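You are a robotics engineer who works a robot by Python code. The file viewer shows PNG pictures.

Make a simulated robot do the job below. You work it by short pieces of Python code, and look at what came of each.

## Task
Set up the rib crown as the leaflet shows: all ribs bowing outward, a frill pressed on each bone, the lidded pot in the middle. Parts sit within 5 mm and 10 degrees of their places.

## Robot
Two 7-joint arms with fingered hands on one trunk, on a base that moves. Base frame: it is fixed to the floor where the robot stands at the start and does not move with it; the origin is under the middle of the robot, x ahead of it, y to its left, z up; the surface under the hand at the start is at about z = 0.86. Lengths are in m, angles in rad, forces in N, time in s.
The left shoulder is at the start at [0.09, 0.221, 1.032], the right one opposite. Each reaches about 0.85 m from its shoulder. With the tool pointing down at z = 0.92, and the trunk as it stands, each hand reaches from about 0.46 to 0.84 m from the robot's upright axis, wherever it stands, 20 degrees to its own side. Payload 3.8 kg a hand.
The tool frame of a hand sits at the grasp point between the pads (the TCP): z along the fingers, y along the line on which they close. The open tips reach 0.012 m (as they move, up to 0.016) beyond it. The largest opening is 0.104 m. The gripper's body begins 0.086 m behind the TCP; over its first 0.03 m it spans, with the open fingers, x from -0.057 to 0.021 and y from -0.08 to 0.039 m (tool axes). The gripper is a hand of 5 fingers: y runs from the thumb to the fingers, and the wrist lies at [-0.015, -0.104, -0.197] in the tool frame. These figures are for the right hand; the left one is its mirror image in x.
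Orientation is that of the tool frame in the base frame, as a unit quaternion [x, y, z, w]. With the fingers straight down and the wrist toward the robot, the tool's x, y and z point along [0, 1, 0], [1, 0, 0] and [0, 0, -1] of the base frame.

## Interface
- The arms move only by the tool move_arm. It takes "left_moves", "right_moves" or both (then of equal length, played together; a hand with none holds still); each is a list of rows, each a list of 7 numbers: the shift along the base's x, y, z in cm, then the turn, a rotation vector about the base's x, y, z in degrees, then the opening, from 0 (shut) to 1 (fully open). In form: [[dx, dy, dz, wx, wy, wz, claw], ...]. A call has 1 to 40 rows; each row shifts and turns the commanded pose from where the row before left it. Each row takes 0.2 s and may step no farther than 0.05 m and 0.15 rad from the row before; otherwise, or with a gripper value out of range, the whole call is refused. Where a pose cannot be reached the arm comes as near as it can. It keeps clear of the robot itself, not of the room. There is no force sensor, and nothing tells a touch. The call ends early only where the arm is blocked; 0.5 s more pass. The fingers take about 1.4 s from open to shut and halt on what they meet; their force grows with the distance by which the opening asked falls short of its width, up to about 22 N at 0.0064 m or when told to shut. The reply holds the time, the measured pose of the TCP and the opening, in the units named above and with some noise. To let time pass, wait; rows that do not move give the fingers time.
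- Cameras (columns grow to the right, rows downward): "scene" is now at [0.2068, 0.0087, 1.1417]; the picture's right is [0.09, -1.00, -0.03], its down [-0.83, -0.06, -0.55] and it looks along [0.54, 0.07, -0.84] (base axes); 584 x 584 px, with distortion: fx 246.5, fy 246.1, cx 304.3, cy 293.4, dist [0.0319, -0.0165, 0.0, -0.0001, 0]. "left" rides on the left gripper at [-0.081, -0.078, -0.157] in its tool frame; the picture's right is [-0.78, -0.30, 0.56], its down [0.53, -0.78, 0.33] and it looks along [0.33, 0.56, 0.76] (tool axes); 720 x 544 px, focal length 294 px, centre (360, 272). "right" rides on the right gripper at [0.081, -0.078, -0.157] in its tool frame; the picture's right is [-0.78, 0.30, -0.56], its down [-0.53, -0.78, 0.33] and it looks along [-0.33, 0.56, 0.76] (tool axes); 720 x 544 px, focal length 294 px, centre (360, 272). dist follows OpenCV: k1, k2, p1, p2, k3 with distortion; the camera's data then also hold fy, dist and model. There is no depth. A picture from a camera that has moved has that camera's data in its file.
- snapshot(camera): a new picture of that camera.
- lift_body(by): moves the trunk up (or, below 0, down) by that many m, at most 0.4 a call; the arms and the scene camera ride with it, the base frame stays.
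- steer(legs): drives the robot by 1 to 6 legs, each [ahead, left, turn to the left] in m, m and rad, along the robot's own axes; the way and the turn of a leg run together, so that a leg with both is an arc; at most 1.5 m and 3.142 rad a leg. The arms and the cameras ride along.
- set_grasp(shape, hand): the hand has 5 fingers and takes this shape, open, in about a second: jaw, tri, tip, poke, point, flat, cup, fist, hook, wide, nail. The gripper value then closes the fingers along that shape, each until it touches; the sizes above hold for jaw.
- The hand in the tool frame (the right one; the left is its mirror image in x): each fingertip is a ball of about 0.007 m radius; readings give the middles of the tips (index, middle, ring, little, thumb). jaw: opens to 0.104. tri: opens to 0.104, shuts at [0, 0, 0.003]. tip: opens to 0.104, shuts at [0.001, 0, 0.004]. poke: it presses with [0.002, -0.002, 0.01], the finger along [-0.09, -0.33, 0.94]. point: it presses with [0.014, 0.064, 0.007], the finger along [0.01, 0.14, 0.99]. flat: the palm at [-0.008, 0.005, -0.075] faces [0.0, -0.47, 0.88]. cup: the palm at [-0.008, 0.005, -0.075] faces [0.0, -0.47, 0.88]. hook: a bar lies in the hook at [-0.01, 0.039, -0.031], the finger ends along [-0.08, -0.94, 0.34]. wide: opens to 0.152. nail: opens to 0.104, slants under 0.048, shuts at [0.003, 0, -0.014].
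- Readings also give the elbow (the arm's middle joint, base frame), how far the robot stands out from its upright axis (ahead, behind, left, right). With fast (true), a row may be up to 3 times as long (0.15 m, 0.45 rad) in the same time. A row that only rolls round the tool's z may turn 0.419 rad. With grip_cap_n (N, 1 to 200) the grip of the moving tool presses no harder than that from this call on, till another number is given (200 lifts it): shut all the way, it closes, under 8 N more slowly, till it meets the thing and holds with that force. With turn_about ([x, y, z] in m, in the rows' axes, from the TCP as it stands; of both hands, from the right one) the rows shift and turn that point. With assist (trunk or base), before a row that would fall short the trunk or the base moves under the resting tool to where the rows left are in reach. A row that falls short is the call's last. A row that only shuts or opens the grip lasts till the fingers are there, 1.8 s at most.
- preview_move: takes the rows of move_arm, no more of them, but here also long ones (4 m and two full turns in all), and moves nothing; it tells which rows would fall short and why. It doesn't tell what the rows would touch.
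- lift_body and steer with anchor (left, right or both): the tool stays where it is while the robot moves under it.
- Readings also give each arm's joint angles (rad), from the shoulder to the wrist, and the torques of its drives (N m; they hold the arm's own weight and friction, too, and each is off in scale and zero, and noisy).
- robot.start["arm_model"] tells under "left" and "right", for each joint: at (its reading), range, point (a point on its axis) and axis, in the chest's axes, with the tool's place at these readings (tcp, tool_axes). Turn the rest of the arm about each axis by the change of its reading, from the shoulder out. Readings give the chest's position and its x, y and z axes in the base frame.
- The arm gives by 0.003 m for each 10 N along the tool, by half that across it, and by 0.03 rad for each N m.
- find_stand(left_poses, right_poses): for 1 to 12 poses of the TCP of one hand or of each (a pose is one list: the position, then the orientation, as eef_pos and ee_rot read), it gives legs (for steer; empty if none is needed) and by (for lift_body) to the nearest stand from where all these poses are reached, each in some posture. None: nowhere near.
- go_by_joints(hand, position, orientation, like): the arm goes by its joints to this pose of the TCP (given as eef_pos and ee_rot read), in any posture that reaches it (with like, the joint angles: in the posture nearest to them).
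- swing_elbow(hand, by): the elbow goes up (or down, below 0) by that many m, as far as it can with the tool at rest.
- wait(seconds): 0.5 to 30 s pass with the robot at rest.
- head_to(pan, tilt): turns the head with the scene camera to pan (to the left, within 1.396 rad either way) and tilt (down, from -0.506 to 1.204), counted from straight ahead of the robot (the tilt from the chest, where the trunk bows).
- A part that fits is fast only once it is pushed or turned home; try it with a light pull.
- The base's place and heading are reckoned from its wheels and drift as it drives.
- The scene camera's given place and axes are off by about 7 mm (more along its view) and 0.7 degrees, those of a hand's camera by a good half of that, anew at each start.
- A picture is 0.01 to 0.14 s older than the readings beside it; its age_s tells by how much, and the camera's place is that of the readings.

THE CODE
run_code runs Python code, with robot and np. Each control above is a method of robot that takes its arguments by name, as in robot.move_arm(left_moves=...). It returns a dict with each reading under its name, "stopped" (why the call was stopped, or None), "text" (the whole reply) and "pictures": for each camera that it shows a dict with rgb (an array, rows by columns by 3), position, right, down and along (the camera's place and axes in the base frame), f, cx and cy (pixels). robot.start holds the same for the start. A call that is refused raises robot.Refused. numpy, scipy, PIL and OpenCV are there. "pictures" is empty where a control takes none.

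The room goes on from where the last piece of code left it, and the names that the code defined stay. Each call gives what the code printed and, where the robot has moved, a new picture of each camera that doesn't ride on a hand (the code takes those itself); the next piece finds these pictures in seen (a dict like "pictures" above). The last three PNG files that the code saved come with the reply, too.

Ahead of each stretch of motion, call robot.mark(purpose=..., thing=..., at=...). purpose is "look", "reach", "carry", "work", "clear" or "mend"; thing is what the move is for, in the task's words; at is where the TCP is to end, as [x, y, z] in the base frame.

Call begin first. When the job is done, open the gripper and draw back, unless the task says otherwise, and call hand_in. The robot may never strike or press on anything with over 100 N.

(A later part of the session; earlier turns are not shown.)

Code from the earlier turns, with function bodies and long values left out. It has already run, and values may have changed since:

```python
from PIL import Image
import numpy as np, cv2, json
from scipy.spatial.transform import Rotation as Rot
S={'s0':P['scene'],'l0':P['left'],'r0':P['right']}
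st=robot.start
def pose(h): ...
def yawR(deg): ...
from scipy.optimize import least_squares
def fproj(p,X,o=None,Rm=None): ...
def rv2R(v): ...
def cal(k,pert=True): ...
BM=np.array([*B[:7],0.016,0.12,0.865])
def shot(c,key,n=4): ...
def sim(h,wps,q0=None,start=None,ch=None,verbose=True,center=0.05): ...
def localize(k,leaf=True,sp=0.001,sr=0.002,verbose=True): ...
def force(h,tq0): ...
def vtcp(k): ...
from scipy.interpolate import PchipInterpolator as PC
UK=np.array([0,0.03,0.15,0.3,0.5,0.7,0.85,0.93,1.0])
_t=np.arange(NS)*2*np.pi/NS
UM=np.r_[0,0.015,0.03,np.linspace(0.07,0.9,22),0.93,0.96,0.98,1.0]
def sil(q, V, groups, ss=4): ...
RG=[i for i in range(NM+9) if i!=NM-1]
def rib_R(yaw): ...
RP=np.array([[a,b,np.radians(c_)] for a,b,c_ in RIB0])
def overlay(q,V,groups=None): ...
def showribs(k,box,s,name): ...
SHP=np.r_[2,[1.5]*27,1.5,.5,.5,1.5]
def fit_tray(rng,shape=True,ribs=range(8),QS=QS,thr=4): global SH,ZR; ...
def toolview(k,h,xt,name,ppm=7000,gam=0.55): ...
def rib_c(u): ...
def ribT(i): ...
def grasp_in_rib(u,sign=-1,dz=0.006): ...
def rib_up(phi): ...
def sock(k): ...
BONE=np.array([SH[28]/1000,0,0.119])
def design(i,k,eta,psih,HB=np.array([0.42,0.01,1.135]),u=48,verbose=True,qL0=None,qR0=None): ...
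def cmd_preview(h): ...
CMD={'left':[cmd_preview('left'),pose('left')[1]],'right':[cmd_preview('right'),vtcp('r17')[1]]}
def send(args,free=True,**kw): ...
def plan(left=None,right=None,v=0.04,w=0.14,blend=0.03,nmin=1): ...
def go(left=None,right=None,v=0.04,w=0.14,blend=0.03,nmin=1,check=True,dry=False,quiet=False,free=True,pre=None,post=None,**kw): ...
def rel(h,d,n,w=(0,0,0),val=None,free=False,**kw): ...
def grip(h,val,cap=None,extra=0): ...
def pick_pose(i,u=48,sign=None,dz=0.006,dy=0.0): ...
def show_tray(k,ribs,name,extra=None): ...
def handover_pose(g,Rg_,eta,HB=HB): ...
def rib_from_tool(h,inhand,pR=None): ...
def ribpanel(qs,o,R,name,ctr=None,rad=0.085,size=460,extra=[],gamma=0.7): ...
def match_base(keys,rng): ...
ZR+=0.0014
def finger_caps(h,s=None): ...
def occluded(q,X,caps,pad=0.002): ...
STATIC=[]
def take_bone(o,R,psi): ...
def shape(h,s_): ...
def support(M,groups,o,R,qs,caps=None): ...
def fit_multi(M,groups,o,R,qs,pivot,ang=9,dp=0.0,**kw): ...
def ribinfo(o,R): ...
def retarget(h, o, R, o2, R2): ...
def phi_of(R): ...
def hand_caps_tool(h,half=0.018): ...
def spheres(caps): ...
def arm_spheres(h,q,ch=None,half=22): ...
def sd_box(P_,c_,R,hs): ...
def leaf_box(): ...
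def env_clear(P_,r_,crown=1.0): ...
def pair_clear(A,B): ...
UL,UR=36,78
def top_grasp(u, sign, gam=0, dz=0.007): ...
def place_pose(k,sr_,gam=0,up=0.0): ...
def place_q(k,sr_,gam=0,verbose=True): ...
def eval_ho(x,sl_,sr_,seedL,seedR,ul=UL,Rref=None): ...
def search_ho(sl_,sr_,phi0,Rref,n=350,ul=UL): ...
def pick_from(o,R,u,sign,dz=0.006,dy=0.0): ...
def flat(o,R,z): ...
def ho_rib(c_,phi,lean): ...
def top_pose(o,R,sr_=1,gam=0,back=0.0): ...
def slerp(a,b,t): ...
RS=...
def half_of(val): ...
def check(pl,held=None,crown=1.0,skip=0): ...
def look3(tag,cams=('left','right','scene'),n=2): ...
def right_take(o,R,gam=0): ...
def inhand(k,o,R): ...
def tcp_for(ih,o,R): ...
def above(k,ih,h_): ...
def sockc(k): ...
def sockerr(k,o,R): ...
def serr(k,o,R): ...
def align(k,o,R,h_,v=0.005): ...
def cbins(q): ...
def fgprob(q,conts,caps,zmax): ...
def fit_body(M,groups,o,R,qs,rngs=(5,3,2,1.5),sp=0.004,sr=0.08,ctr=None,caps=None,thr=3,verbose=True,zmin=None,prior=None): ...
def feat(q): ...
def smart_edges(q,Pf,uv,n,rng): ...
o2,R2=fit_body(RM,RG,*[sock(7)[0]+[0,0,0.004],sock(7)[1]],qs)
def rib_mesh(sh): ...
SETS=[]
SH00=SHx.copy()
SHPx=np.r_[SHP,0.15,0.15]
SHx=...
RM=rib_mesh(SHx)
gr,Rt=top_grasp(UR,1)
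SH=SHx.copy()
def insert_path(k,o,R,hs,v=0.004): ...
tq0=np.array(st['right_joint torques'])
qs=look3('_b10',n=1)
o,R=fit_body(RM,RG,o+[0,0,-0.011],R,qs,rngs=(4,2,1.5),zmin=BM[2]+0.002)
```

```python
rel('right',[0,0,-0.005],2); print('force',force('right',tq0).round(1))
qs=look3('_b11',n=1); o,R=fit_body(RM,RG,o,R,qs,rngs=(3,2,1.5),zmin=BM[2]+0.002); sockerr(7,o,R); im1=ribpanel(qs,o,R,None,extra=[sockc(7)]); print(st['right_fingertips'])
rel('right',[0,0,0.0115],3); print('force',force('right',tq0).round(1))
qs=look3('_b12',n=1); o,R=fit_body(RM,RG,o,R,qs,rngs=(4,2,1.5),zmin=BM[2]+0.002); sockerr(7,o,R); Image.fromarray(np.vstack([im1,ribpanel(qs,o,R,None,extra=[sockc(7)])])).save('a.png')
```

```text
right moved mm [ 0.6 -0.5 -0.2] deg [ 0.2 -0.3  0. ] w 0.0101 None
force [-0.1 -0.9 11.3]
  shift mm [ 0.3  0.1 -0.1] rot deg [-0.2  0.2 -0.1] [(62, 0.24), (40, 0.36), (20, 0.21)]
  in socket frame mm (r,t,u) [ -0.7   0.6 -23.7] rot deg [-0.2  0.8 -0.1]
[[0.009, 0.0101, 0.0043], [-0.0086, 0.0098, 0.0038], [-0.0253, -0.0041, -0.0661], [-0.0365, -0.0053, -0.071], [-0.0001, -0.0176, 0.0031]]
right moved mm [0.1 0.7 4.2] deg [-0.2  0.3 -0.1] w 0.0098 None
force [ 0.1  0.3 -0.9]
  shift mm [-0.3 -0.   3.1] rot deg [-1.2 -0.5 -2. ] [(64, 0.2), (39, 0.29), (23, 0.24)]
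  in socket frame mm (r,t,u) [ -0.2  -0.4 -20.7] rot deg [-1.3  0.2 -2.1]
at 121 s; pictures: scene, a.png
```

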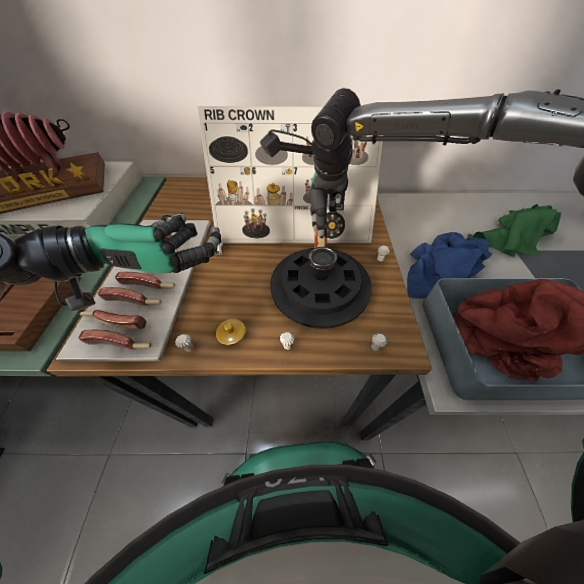

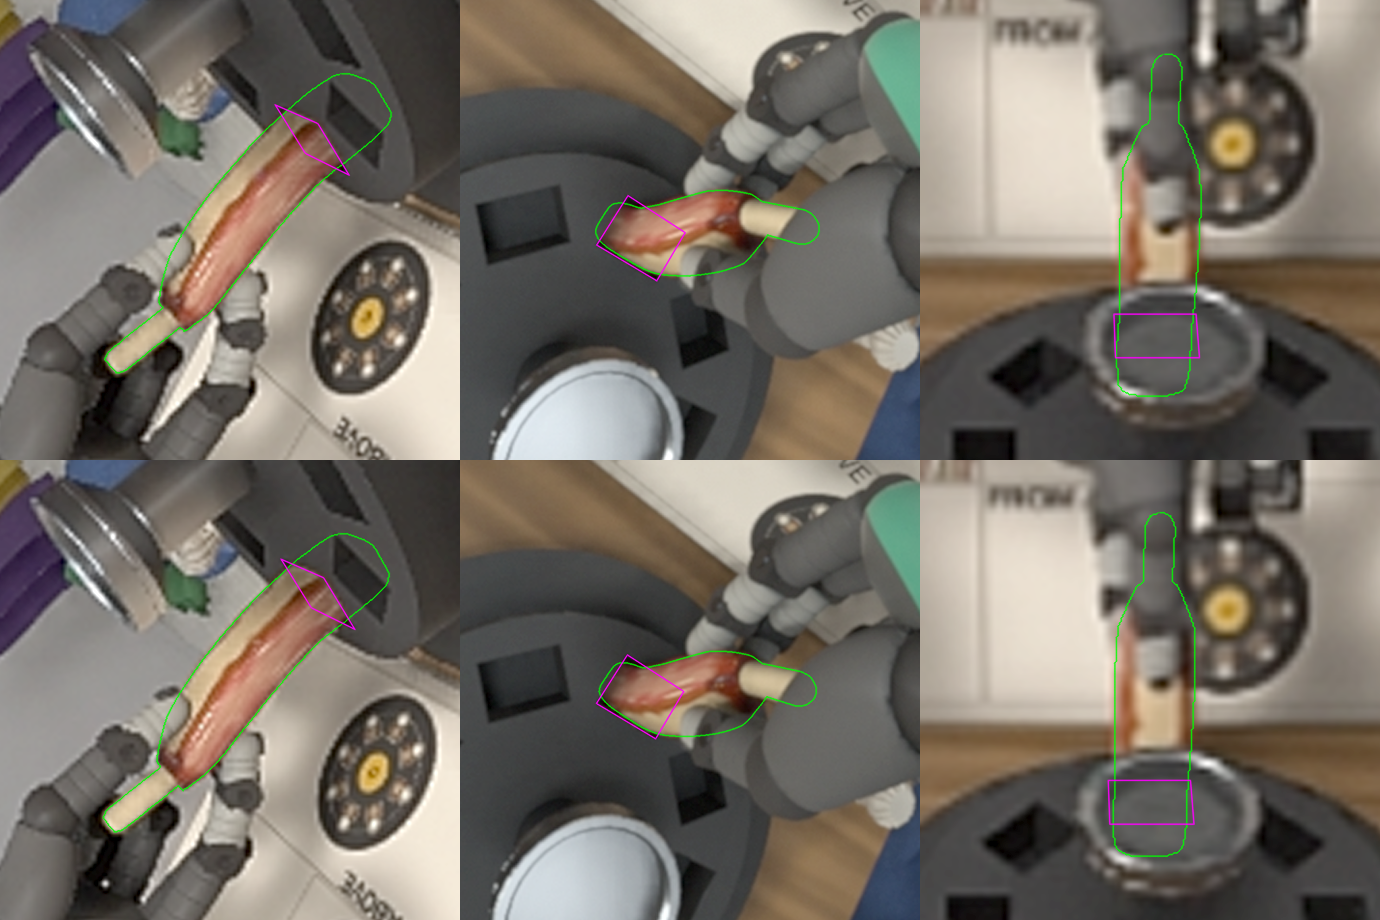

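```python
import inspect
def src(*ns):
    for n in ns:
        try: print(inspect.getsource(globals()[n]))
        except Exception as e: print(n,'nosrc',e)
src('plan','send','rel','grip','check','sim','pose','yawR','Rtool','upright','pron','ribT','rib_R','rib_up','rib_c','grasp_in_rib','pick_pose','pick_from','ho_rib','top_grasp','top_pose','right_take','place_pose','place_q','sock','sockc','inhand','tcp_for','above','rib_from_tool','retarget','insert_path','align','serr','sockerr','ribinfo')
```

```text
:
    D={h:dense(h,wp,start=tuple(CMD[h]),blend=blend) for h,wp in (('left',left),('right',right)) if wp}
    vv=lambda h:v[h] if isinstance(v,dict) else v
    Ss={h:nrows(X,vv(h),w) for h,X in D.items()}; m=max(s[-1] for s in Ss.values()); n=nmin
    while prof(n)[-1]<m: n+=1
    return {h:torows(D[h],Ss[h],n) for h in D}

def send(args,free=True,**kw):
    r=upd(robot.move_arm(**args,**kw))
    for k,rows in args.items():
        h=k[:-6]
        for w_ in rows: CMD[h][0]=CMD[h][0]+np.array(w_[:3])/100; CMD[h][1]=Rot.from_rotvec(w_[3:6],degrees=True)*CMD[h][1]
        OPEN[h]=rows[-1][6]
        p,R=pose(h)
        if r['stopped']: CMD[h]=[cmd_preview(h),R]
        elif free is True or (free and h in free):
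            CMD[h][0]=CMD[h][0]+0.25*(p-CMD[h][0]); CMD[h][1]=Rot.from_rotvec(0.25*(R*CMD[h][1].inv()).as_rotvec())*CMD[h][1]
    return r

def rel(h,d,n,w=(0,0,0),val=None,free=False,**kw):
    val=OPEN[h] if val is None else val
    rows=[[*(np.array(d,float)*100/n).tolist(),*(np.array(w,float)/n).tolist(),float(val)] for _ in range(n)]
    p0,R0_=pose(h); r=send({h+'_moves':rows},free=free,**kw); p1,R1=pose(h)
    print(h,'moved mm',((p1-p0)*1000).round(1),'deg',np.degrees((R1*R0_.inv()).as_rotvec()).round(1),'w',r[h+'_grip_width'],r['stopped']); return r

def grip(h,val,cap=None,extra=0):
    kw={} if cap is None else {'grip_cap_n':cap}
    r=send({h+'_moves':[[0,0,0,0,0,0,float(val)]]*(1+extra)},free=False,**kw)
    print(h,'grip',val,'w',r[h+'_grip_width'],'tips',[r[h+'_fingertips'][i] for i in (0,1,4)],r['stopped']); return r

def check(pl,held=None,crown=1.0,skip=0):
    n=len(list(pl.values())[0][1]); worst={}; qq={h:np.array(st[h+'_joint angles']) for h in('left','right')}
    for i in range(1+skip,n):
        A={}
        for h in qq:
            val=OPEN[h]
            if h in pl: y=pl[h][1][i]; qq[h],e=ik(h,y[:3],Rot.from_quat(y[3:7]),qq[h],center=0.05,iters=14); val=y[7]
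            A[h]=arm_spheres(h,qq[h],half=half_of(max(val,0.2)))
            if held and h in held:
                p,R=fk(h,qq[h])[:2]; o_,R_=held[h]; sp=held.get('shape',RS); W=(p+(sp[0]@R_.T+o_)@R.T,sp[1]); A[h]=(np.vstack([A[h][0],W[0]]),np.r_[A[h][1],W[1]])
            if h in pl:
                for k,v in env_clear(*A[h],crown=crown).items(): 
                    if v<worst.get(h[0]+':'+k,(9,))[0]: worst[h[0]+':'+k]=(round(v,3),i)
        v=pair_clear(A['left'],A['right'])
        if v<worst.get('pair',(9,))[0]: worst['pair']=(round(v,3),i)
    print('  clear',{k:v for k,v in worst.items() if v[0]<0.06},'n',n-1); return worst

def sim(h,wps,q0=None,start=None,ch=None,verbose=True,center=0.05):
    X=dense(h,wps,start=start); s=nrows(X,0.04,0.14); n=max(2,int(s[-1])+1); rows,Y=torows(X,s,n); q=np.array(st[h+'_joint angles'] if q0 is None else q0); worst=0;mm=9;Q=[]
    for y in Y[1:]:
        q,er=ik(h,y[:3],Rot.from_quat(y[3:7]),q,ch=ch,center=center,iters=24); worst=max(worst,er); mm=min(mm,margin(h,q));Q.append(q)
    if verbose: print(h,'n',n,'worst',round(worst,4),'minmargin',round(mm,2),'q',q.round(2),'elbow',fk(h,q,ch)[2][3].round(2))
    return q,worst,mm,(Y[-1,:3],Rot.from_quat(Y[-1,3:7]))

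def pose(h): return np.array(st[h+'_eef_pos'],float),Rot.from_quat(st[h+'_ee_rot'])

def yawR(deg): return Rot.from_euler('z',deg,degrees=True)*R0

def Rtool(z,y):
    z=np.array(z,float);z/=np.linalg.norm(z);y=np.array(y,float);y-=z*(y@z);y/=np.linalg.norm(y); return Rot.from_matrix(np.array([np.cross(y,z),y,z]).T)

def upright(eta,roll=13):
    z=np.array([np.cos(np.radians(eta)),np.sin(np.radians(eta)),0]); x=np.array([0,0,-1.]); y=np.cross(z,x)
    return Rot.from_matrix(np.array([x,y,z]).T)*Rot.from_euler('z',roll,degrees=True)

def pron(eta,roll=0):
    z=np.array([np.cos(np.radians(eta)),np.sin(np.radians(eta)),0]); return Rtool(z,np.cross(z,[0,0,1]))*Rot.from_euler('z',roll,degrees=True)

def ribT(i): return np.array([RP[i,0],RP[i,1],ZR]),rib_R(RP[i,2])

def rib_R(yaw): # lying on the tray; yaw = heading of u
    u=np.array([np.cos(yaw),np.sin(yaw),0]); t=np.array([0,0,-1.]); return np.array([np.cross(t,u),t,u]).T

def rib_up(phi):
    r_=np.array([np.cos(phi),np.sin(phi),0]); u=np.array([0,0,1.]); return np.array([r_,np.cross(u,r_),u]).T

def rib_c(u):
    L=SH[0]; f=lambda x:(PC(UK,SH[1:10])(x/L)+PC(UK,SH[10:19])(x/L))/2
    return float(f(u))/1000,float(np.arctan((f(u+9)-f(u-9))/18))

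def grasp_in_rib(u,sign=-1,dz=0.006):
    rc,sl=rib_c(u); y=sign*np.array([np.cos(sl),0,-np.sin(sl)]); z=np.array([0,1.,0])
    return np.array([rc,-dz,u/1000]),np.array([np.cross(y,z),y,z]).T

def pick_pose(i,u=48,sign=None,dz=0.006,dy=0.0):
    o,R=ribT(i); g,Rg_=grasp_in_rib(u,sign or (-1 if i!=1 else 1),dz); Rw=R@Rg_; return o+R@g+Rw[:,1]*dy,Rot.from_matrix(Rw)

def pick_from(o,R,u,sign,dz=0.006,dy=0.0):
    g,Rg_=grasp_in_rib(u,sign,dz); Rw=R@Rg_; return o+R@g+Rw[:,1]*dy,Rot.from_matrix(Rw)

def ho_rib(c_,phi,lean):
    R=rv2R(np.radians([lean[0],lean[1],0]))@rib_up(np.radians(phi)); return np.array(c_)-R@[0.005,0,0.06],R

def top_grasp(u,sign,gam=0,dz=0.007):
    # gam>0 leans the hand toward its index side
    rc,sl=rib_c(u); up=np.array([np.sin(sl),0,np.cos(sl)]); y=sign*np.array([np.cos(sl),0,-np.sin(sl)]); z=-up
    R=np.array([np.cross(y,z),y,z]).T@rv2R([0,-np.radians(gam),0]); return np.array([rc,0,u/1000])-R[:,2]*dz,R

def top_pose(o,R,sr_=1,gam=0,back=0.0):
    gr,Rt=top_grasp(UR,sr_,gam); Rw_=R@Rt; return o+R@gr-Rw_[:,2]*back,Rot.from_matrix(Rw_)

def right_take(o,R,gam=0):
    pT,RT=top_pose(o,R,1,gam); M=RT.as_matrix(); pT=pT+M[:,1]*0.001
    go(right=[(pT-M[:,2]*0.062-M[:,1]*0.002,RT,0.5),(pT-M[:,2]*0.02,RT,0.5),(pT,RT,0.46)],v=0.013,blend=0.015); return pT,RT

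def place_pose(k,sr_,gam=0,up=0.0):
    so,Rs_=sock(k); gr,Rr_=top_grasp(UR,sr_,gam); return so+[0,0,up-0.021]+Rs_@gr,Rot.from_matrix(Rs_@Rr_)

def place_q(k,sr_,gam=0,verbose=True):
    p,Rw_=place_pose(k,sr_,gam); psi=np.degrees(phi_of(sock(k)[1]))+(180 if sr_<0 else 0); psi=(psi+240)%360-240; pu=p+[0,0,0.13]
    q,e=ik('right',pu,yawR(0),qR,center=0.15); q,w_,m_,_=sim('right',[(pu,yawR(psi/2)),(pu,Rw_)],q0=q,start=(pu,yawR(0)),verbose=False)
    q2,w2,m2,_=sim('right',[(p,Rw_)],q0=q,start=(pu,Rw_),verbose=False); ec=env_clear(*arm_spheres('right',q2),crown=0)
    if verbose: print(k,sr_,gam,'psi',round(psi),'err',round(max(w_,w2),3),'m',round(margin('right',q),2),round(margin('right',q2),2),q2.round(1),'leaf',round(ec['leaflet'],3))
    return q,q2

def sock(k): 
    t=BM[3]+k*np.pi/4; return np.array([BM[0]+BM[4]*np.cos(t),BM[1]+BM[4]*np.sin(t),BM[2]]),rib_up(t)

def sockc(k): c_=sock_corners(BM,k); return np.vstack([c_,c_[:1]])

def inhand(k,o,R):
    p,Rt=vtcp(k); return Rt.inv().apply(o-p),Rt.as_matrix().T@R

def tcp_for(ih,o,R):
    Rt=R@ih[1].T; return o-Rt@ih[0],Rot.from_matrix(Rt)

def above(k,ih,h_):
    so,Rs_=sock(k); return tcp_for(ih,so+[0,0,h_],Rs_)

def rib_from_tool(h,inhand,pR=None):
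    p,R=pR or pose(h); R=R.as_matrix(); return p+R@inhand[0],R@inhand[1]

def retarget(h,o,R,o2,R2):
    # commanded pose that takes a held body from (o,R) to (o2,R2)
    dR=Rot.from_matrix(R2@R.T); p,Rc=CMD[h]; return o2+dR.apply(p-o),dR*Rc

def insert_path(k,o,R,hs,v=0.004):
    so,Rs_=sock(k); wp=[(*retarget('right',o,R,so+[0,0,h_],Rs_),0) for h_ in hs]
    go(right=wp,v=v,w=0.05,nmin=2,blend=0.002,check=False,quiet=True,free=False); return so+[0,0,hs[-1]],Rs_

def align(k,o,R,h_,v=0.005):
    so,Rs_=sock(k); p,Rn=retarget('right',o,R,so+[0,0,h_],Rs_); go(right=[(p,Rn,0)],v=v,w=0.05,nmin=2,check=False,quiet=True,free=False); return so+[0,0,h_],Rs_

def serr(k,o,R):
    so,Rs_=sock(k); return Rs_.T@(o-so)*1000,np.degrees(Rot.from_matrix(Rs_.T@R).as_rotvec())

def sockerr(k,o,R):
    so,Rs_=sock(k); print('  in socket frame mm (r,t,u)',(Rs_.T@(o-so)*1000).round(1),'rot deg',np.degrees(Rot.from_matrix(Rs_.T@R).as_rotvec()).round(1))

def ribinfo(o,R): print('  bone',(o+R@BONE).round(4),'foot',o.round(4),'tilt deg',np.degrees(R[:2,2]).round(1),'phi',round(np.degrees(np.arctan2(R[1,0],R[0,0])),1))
at 121 s; pictures: none, as the robot has not moved
```

```python
for c_ in ('left','right','scene'): shot(c_,'c0'+c_[0],1)
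for c_ in 'lrs': Image.fromarray(S['c0'+c_]['rgb']).save(f'v_{c_}.png')
print(list(S.keys())[-10:]); print(np.round(st['right_eef_pos'],4))
```

```text
['s_b10', 'l_b11', 'r_b11', 's_b11', 'l_b12', 'r_b12', 's_b12', 'c0l', 'c0r', 'c0s']
[ 0.4532 -0.1372  0.9575]
at 121 s; pictures: v_l.png, v_r.png, v_s.png
```

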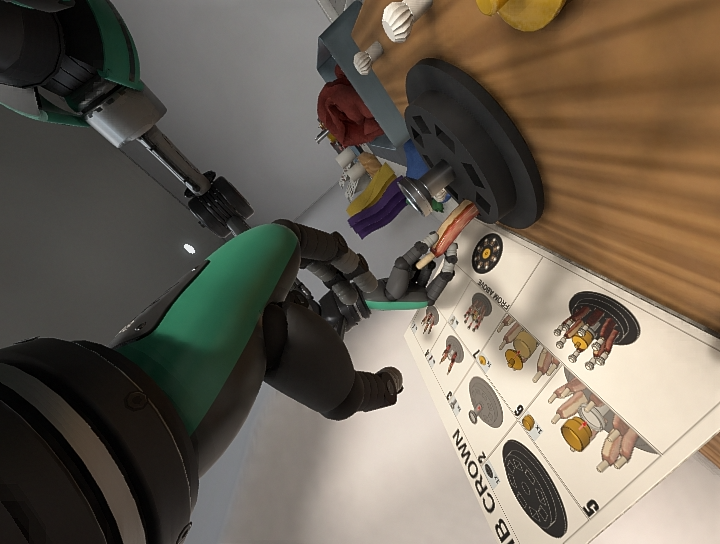

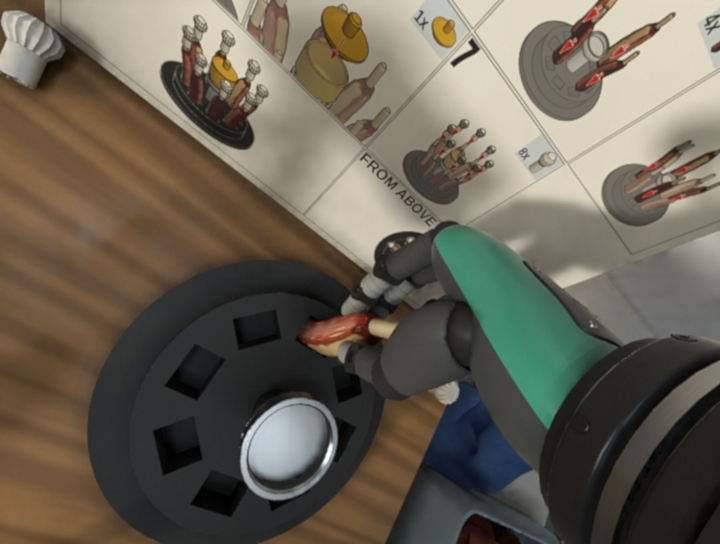

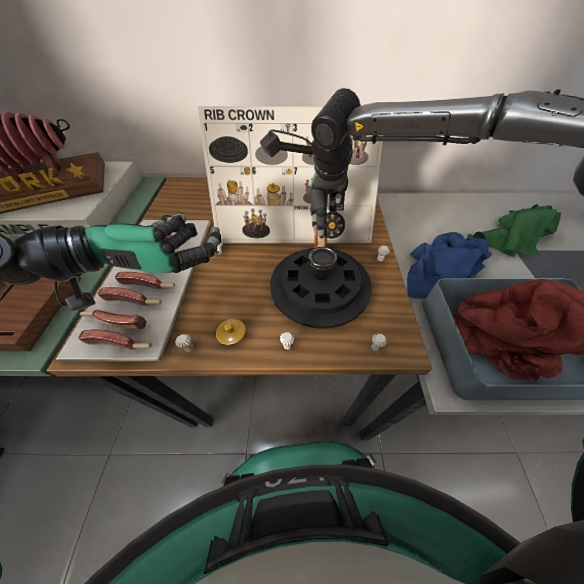

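```python
robot.mark(purpose='carry',thing='rib 1 down on the floor of its socket',at=(pose('right')[0]+[0,0,-0.004]).tolist())
rel('right',[0,0,-0.0045],2)
print(force('right',tq0))
robot.mark(purpose='clear',thing='rib 1',at=(pose('right')[0]).tolist())
grip('right',0.46)
qs=look3('_c1')
so,Rs_=sock(7)
o,R=so+[0,0,-0.0235],Rs_
o,R=fit_body(RM,RG,o,R,qs,zmin=0.896)
sockerr(7,o,R); ribinfo(o,R)
ribpanel(qs,o,R,'a.png',extra=[sockc(7)]);
```

```text
right moved mm [-1.8 -0.7 -3.1] deg [-0.  -0.2  0. ] w 0.0097 None
[-0.58602177  0.11039053  2.70583367]
right grip 0.46 w 0.0477 tips [[0.0085, 0.0305, 0.0047], [-0.0087, 0.0308, 0.0034], [0.0005, -0.0326, 0.0029]] None
  shift mm [-1.6 -1.4 -0.4] rot deg [ 0.6 -0.7 -3.3] [(71, 0.2), (73, 0.4), (22, 0.25)]
  in socket frame mm (r,t,u) [ -0.7  -0.2 -24. ] rot deg [ 0.7 -0.6 -3.3]
  bone [ 0.4538 -0.1414  0.9891] foot [ 0.4338 -0.1359  0.8699] tilt deg [-0.7 -0.6] phi -11.1
at 123 s; pictures: scene, a.png
```

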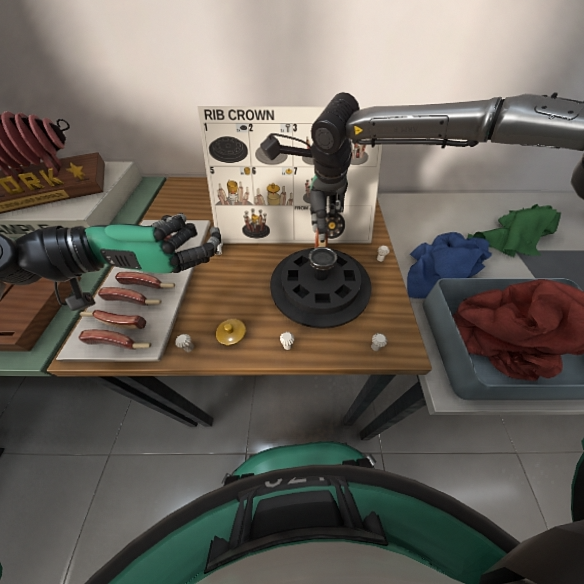

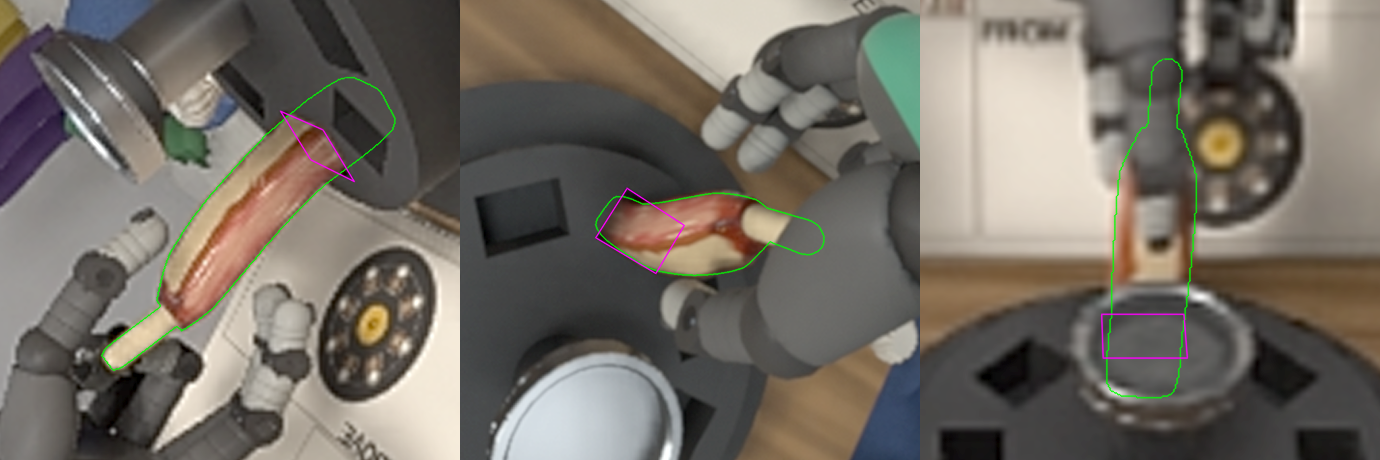

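```python
PL={7:(o,R)}
def obst():
    P_=[];r_=[]
    for k,(oo,RR) in PL.items(): P_.append(RS[0]@RR.T+oo); r_.append(RS[1])
    P_.append(np.array([[BM[0],BM[1],z] for z in (0.9,0.915,0.93)])); r_.append(np.full(3,0.015))
    t=np.arange(16)*np.pi/8; P_.append(np.c_[BM[0]+0.023*np.cos(t),BM[1]+0.023*np.sin(t),0*t+0.948]); r_.append(np.full(16,0.0065))
    for x in XOB: P_.append(np.array([x[:3]])); r_.append([x[3]])
    return np.vstack(P_),np.concatenate(r_)
XOB=[(x,y,z,0.014) for x,y in [(0.245,0.15),(0.225,-0.045),(0.20,-0.215),(0.435,-0.30)] for z in (0.875,0.893)]+[(0.27,0.077,0.865,0.032),(0.52,0.118,0.873,0.02)]
OB=obst()
_env0=env_clear if '_env0' not in globals() else _env0
def env_clear(P_,r_,crown=0):
    d=_env0(P_,r_,crown=crown); d['parts']=pair_clear((P_,r_),OB); return d
def add_placed(k,o,R):
    global OB
    PL[k]=(o,R); OB=obst()
    for a,b,r_ in (([0,0,0.02],[0.004,0,0.05],0.011),([0.004,0,0.05],[0.019,0,0.09],0.011),([0.0217,0,0.1],[0.0217,0,0.125],0.005)): STATIC.append((o+R@np.array(a),o+R@np.array(b),r_))
add_placed(7,o,R)
DEP=0.0238
print(RS[0].round(3),RS[1])
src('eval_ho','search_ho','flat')
pk,Rk=pick_pose(6,33,dy=0.002); print(pk,Rk.as_matrix().round(2))
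print(pose('left')[0],pose('left')[1].as_matrix().round(2))
```

```text
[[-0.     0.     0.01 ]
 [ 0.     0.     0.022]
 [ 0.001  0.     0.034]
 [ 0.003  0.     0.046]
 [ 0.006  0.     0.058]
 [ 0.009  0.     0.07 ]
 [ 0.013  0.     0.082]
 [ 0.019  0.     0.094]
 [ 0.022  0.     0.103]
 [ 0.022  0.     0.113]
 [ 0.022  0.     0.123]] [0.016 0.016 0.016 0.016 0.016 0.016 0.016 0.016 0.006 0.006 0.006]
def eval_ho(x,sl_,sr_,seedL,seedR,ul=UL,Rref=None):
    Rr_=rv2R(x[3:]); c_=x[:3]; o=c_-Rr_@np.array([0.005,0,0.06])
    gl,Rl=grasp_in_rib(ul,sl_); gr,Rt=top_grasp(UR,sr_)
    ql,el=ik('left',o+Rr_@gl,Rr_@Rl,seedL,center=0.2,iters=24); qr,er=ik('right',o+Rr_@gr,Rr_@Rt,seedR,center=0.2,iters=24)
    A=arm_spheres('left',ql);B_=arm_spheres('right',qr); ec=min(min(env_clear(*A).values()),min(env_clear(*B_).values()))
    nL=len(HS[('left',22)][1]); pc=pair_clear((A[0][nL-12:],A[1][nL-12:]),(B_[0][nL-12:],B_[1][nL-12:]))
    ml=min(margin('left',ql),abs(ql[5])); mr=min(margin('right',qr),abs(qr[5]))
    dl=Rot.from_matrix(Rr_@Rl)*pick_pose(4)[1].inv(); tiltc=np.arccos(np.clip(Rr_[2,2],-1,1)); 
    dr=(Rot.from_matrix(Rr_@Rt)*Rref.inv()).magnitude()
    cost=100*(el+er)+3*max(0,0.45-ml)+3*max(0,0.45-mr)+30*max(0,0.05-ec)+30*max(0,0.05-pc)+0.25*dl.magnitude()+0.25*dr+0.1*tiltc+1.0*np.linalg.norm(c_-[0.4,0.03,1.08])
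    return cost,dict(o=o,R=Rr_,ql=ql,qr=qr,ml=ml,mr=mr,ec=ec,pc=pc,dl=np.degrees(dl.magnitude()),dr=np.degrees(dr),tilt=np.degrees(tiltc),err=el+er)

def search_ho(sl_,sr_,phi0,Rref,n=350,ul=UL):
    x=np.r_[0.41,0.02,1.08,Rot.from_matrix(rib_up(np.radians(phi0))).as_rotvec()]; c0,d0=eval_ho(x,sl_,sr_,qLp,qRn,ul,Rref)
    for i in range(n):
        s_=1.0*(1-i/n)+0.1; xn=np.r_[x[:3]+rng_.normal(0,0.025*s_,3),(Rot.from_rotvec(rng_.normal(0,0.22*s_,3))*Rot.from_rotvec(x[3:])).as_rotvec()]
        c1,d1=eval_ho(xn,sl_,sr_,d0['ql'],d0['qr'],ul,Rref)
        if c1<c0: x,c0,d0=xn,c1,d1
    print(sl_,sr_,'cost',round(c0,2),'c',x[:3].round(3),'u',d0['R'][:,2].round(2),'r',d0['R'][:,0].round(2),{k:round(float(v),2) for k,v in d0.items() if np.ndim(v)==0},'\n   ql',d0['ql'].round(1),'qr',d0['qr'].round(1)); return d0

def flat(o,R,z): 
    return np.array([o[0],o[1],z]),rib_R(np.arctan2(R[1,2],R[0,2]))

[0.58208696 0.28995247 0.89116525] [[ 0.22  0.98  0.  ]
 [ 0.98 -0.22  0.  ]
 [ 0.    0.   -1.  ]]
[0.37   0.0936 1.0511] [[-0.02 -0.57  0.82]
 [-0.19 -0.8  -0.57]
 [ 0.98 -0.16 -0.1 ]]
at 123 s; pictures: none, as the robot has not moved
```

```python
UL=33
oH,RH=ho_rib([0.41,0.036,1.076],168,(19,0))
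pW,RW=top_pose(oH,RH,1,back=0.085); pT,RT=top_pose(oH,RH,1)
gl,Rl=grasp_in_rib(UL,-1); pHL=oH+RH@gl; RHL=Rot.from_matrix(RH@Rl)
print(pW,pHL,RHL.as_matrix().round(2))
p0,R0r=CMD['right']; rr=sock(7)[1][:,0]
wpR=[(p0+[0,0,0.07]+rr*0.004,R0r,0.46),(p0+[-0.01,0,0.13],slerp(R0r,yawR(-40),0.7),0.5),(np.array([0.41,-0.10,1.14]),yawR(-110),0.5),(pW,RW,0.5)]
pk,Rk=pick_pose(6,UL,dy=0.002)
pl0,Rl0=CMD['left']
wpL=[(np.array([0.47,0.2,1.04]),slerp(pl0 is None or Rl0,Rk,0.5),0.42),(pk+[-0.01,-0.005,0.09],Rk,0.36),(pk+[0,0,0.05],Rk,0.36)]
qr_,_,_,_=sim('right',wpR); ql_,_,_,_=sim('left',wpL)
pl=go(left=wpL,right=wpR,dry=True); check(pl,crown=0)
q2,_,_,_=sim('left',[(pk,Rk),(pk+[0,0,0.05],Rk),(np.array([0.5,0.18,1.02]),slerp(Rk,RHL,0.5)),(pHL,RHL)],q0=ql_,start=(pk+[0,0,0.05],Rk))
q3,_,_,_=sim('right',[(pT,RT)],q0=qr_,start=(pW,RW))
A=arm_spheres('left',q2,half=half_of(0.2));B=arm_spheres('right',q3,half=half_of(0.46)); print('pair',pair_clear(A,B),env_clear(*A),env_clear(*B))
```

```text
[0.37251349 0.00952297 1.17736902] [0.41566132 0.0494524  1.05207627] [[ 0.1   0.97 -0.21]
 [ 0.3  -0.23 -0.92]
 [-0.95  0.03 -0.32]]
right n 26 worst 0.0062 minmargin 0.0 q [ 2.28  0.16 -1.97  1.1  -0.43  1.54  0.97] elbow [ 0.16 -0.27  1.36]
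left n 18 worst 0.0 minmargin 0.41 q [ 1.07  0.58 -0.51  1.01  0.85 -1.18 -0.15] elbow [0.16 0.33 1.08]
PREVIEW 28 right hand would fall short: row 19 (row 19: joint 3, 6 at its end (1 is at the shoulder); short by 0.012 m and 0.14 rad; another posture of the arm reaches the last pose; with assist the robot looks for a place from which the rows are in reach)
left 
  clear {'l:table': (0.055, 28), 'r:leaflet': (0.05, 1), 'r:parts': (0.004, 1)} n 28
left n 11 worst 0.0 minmargin 0.66 q [ 0.47  0.45 -0.11  1.76  1.52 -1.14  0.49] elbow [0.06 0.31 0.96]
right n 3 worst 0.0 minmargin 0.49 q [ 2.08  0.09 -1.92  1.02 -0.57  1.47  0.94] elbow [ 0.19 -0.26  1.31]
pair 0.023309340040599993 {'table': 0.11369229419164131, 'leaflet': 0.15719297132961185, 'lefttable': 0.13154918778406033, 'parts': 0.1438818242212505} {'table': 0.20446704270369992, 'leaflet': 0.20061981808460122, 'lefttable': 0.3783818343818952, 'parts': 0.17669089140835545}
at 123 s; pictures: scene
```

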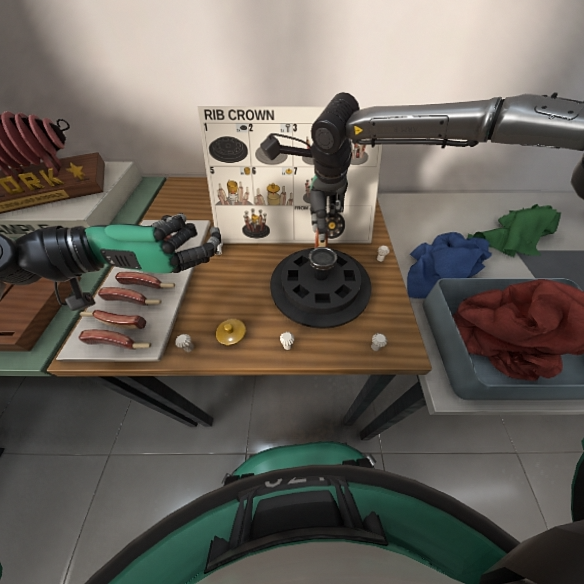

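```python
def lR(psi): return Rot.from_matrix(rib_up(np.radians(psi))@top_grasp(UR,1)[1])
def set_ho(c_,phi,lean,sign=-1):
    global oH,RH,pW,RW,pHL,RHL
    oH,RH=ho_rib(c_,phi,lean); pW,RW=top_pose(oH,RH,1,back=0.075)
    gl,Rl=grasp_in_rib(UL,sign); pHL=oH+RH@gl; RHL=Rot.from_matrix(RH@Rl)
for c_,phi,lean in (([0.41,0.036,1.076],168,(19,0)),([0.41,0.03,1.05],168,(15,0)),([0.42,0.03,1.04],168,(10,0)),([0.42,0.02,1.03],165,(15,0))):
    set_ho(c_,phi,lean); print('---',c_,phi,lean,pW.round(3))
    wpR=[(p0+[0,0,0.07]+rr*0.004,R0r,0.46),(p0+[-0.01,0.005,0.11],lR(-35),0.5),(np.array([0.41,-0.08,1.11]),lR(-110),0.5),(pW,RW,0.5)]
    qr_,_,_,_=sim('right',wpR)
    q2,_,_,_=sim('left',[(pk,Rk),(pk+[0,0,0.05],Rk),(np.array([0.5,0.18,1.0]),slerp(Rk,RHL,0.5)),(pHL,RHL)],q0=ql_,start=(pk+[0,0,0.05],Rk))
    pT,RT=top_pose(oH,RH,1); q3,_,_,_=sim('right',[(pT,RT)],q0=qr_,start=(pW,RW))
    A=arm_spheres('left',q2,half=half_of(0.2));B=arm_spheres('right',q3,half=half_of(0.46)); print('pair',round(pair_clear(A,B),3),{k:round(v,3) for k,v in env_clear(*A).items()})
    pl=go(left=wpL,right=wpR,dry=True)
```

```text
--- [0.41, 0.036, 1.076] 168 (19, 0) [0.376 0.012 1.168]
right n 26 worst 0.0 minmargin 0.17 q [ 2.18  0.18 -1.84  1.1  -0.57  1.56  1.03] elbow [ 0.18 -0.28  1.33]
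left n 11 worst 0.0 minmargin 0.69 q [ 0.47  0.46 -0.11  1.76  1.52 -1.14  0.49] elbow [0.06 0.31 0.96]
right n 2 worst 0.0 minmargin 0.48 q [ 2.04  0.1  -1.85  1.02 -0.65  1.5   0.98] elbow [ 0.19 -0.26  1.3 ]
pair 0.023 {'table': 0.114, 'leaflet': 0.157, 'lefttable': 0.131, 'parts': 0.144}
PREVIEW 27 every row is in reach
left 
--- [0.41, 0.03, 1.05] 168 (15, 0) [0.376 0.012 1.144]
right n 25 worst 0.0 minmargin 0.18 q [ 2.15  0.14 -1.85  1.1  -0.62  1.56  1.05] elbow [ 0.18 -0.27  1.33]
left n 12 worst 0.0 minmargin 0.69 q [ 0.41  0.4  -0.1   1.71  1.57 -1.09  0.39] elbow [0.05 0.3  0.95]
right n 2 worst 0.0 minmargin 0.48 q [ 2.01  0.08 -1.87  1.02 -0.71  1.5   1.  ] elbow [ 0.2  -0.25  1.29]
pair 0.023 {'table': 0.096, 'leaflet': 0.14, 'lefttable': 0.131, 'parts': 0.113}
PREVIEW 27 every row is in reach
left 
--- [0.42, 0.03, 1.04] 168 (10, 0) [0.386 0.021 1.135]
right n 25 worst 0.0 minmargin 0.18 q [ 2.13  0.03 -1.87  0.96 -0.65  1.64  1.05] elbow [ 0.18 -0.24  1.32]
left n 12 worst 0.0 minmargin 0.7 q [ 0.41  0.34 -0.08  1.62  1.63 -1.08  0.29] elbow [0.05 0.28 0.94]
right n 2 worst 0.0 minmargin 0.37 q [ 1.98 -0.03 -1.89  0.87 -0.75  1.58  0.99] elbow [ 0.2  -0.22  1.28]
pair 0.023 {'table': 0.08, 'leaflet': 0.121, 'lefttable': 0.124, 'parts': 0.092}
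PREVIEW 27 every row is in reach
left 
--- [0.42, 0.02, 1.03] 165 (15, 0) [0.386 0.004 1.124]
right n 26 worst 0.0 minmargin 0.19 q [ 2.11  0.16 -1.86  1.1  -0.65  1.54  1.07] elbow [ 0.18 -0.28  1.32]
left n 12 worst 0.0 minmargin 0.67 q [ 0.47  0.37 -0.14  1.59  1.59 -1.13  0.3 ] elbow [0.06 0.29 0.95]
right n 2 worst 0.0 minmargin 0.49 q [ 1.96  0.09 -1.87  1.   -0.73  1.48  1.01] elbow [ 0.2  -0.26  1.28]
pair 0.023 {'table': 0.085, 'leaflet': 0.116, 'lefttable': 0.133, 'parts': 0.088}
PREVIEW 27 every row is in reach
left
at 123 s; pictures: scene
```

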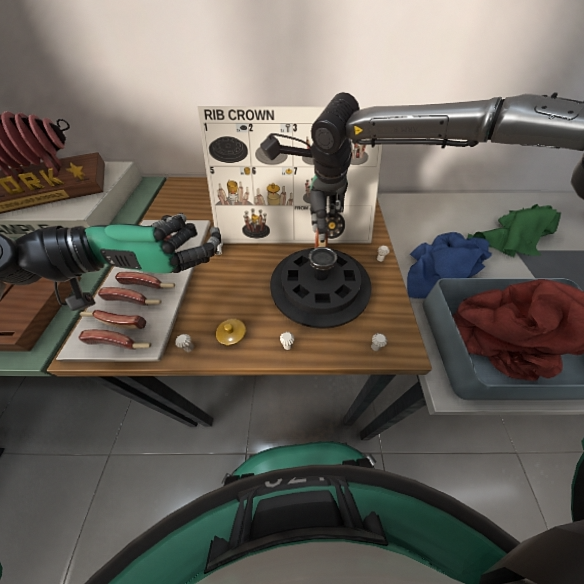

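```python
set_ho([0.41,0.03,1.05],168,(15,0))
wpR=[(p0+[0,0,0.08]+rr*0.004,R0r,0.46),(p0+[-0.01,0.005,0.12],lR(-35),0.5),(np.array([0.41,-0.08,1.11]),lR(-110),0.5),(pW,RW,0.5)]
pl=go(left=wpL,right=wpR,dry=True); check(pl,crown=0)
robot.mark(purpose='reach',thing='rib 2 on the tray (right hand draws back from rib 1 to the hand-over place)',at=(pk+[0,0,0.05]).tolist())
go(left=wpL,right=wpR)
shot('left','l_p6',3); shot('scene','s_p6',3)
ql=localize('l_p6'); qs_=localize('s_p6')
o,R=fit_body(RM,RG,*ribT(6),[ql,qs_],sp=0.003,sr=0.03)
ribpanel([ql,qs_],o,R,'a.png'); Image.fromarray(S['l_p6']['rgb']).save('b.png')
print(pick_from(*flat(o,R,ZR),UL,-1,dy=0.002)[0],pk, vtcp('l_p6')[0]-pose('left')[0])
```

```text
PREVIEW 27 every row is in reach
left 
  clear {'l:table': (0.055, 27), 'r:leaflet': (0.05, 1), 'r:parts': (0.004, 1)} n 27
left n 27 err mm [-0.2 -1.1 -0.5] deg [-0.1  0.1 -0.1] w 0.0372 q [ 1.09  0.61 -0.57  1.02  0.9  -1.16 -0.12]
right n 27 err mm [-0.1  1.5  2.1] deg [ 0.1 -0.   0. ] w 0.0508 q [ 2.11  0.16 -1.76  1.12 -0.7   1.59  1.1 ]
l_p6 leaf 0 base 0 med None [0. 0. 0. 0. 0. 0.]
s_p6 leaf 28 base 114 med 0.05 [ 0.1 -0.3 -0.3 -0.3  0.1 -0.3]
  shift mm [-0.7  0.6  0.6] rot deg [0.1 0.6 0.1] [(83, 0.2), (80, 0.21)]
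[0.5813688  0.29056353 0.89116525] [0.58208696 0.28995247 0.89116525] [ 0.00120078  0.00133558 -0.00058479]
at 129 s; pictures: scene, a.png, b.png
```

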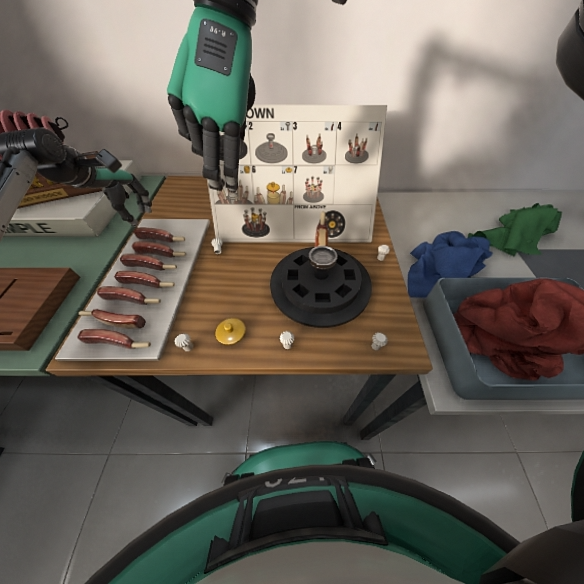

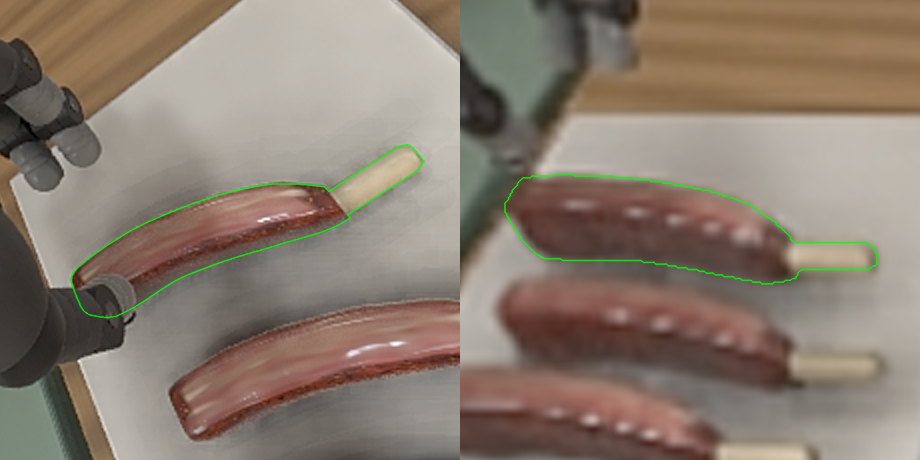

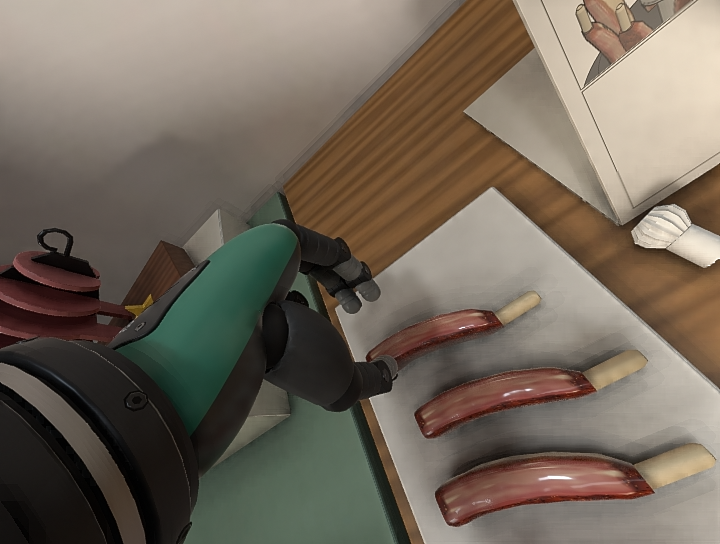

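```python
def left_pick(o,R,key,sign=-1,u=None,val=0.35,dy=0.002):
    u=u or UL; off=vtcp(key)[0]-np.array(S[key]['st']['left_eef_pos'])
    pk,Rk=pick_from(*flat(o,R,ZR),u,sign,dy=dy); pk=pk-off
    robot.mark(purpose='reach',thing='rib on the tray',at=pk.tolist())
    go(left=[(pk+[0,0,0.025],Rk,val),(pk,Rk,val)],v=0.011,blend=0.01)
    grip('left',0,cap=200); return pk,Rk
pk,Rk=left_pick(o,R,'l_p6')
shot('left','l_g6',1); shot('scene','s_g6',1)
ql=localize('l_g6',verbose=False); qs_=localize('s_g6',verbose=False)
o,R=fit_body(RM,RG,o,R,[ql,qs_],sp=0.003,sr=0.05); ribpanel([ql,qs_],o,R,'a.png')
ihL=inhand('l_g6',o,R); gl,Rl=grasp_in_rib(UL,-1); nomL=(-Rl.T@gl,Rl.T)
print('inhand-nominal',((ihL[0]-nomL[0])*1000).round(1),np.degrees(Rot.from_matrix(ihL[1]@nomL[1].T).as_rotvec()).round(1))
```

```text
left n 6 err mm [0.6 0.6 0. ] deg [-0.2  0.  -0.2] w 0.0372 q [ 1.03  0.6  -0.59  0.96  0.91 -1.05 -0.15]
left grip 0 w 0.0173 tips [[-0.0084, 0.0141, 0.0038], [0.0091, 0.0137, 0.004], [-0.0006, -0.0163, 0.0029]] None
  shift mm [ 0.9 -1.  -0.5] rot deg [ 0.7  1.7 -0.5] [(90, 0.2), (57, 0.31)]
inhand-nominal [-0.3 -1.3  0.1] [2.4 0.3 0.3]
at 132 s; pictures: scene, a.png
```

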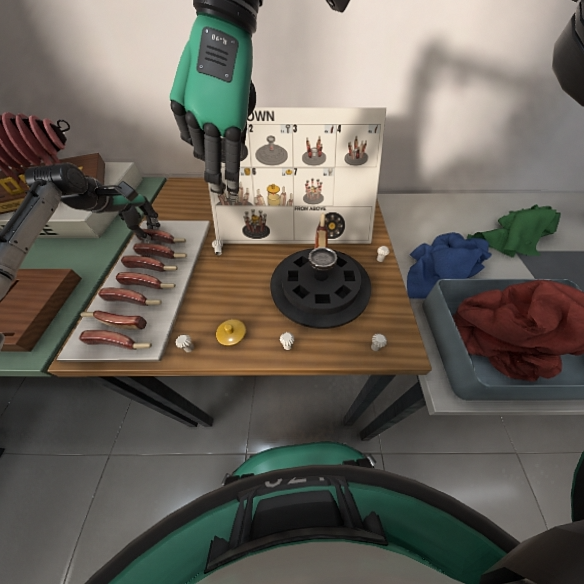

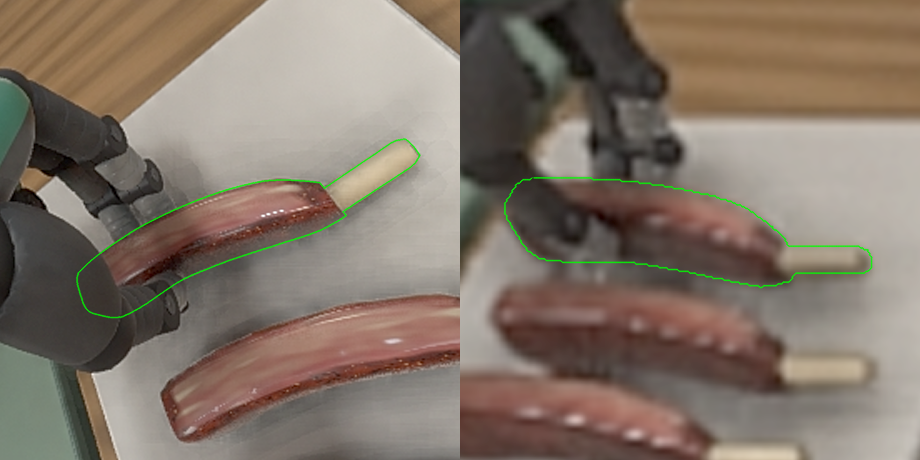

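```python
def left_present(ihL,tag,via=None):
    p0,Ra=CMD['left']; pH,RHl=tcp_for(ihL,oH,RH)
    mid=via or [((p0+pH)/2+[0,0.0,0.035],slerp(Ra,RHl,0.5),0)]
    wp=[(p0+[0,0,0.055],Ra,0)]+mid+[(pH+[0.005,0.035,-0.012],slerp(Ra,RHl,0.97) if via is None else RHl,0),(pH,RHl,0)]
    pl=go(left=wp,dry=True,v=0.035); w=check(pl,held={'left':ihL},crown=0,skip=2)
    assert w['pair'][0]>0.003
    robot.mark(purpose='carry',thing='rib, stood upright for the right hand',at=pH.tolist())
    go(left=wp,v=0.035,pre={'left':[[0,0,0.5,0,0,0,0]]} if 0 else None)
    qs=look3(tag,n=1); o,R=rib_from_tool('left',ihL,vtcp('l'+tag))
    o,R=fit_body(RM,RG,o,R,qs); ribpanel(qs,o,R,'a.png'); return o,R
o,R=left_present(ihL,'_h6')
print((o-oH)*1000,np.degrees(Rot.from_matrix(R@RH.T).as_rotvec()))
print('vtcp off right',(vtcp('r_h6')[0]-pose('right')[0])*1000,'left',(vtcp('l_h6')[0]-pose('left')[0])*1000)
```

```text
PREVIEW 13 every row is in reach
left 
  clear {'pair': (0.023, 13)} n 13
left n 13 err mm [0.7 0.9 0.1] deg [ 0.3 -0.1  0.1] w 0.015 q [ 0.39  0.46 -0.14  1.74  1.59 -1.    0.4 ]
  shift mm [ 1.  -0.6 -0.4] rot deg [ 0.6  0.4 -0.8] [(87, 0.2), (73, 0.46), (58, 0.36)]
[ 2.74898786  2.23711203 -2.28965835] [ 0.82419792  0.32933212 -0.70883402]
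vtcp off right [ 1.04427519 -0.0511952   1.13496059] left [ 1.20311904  1.25998876 -2.08543663]
at 136 s; pictures: scene, a.png
```

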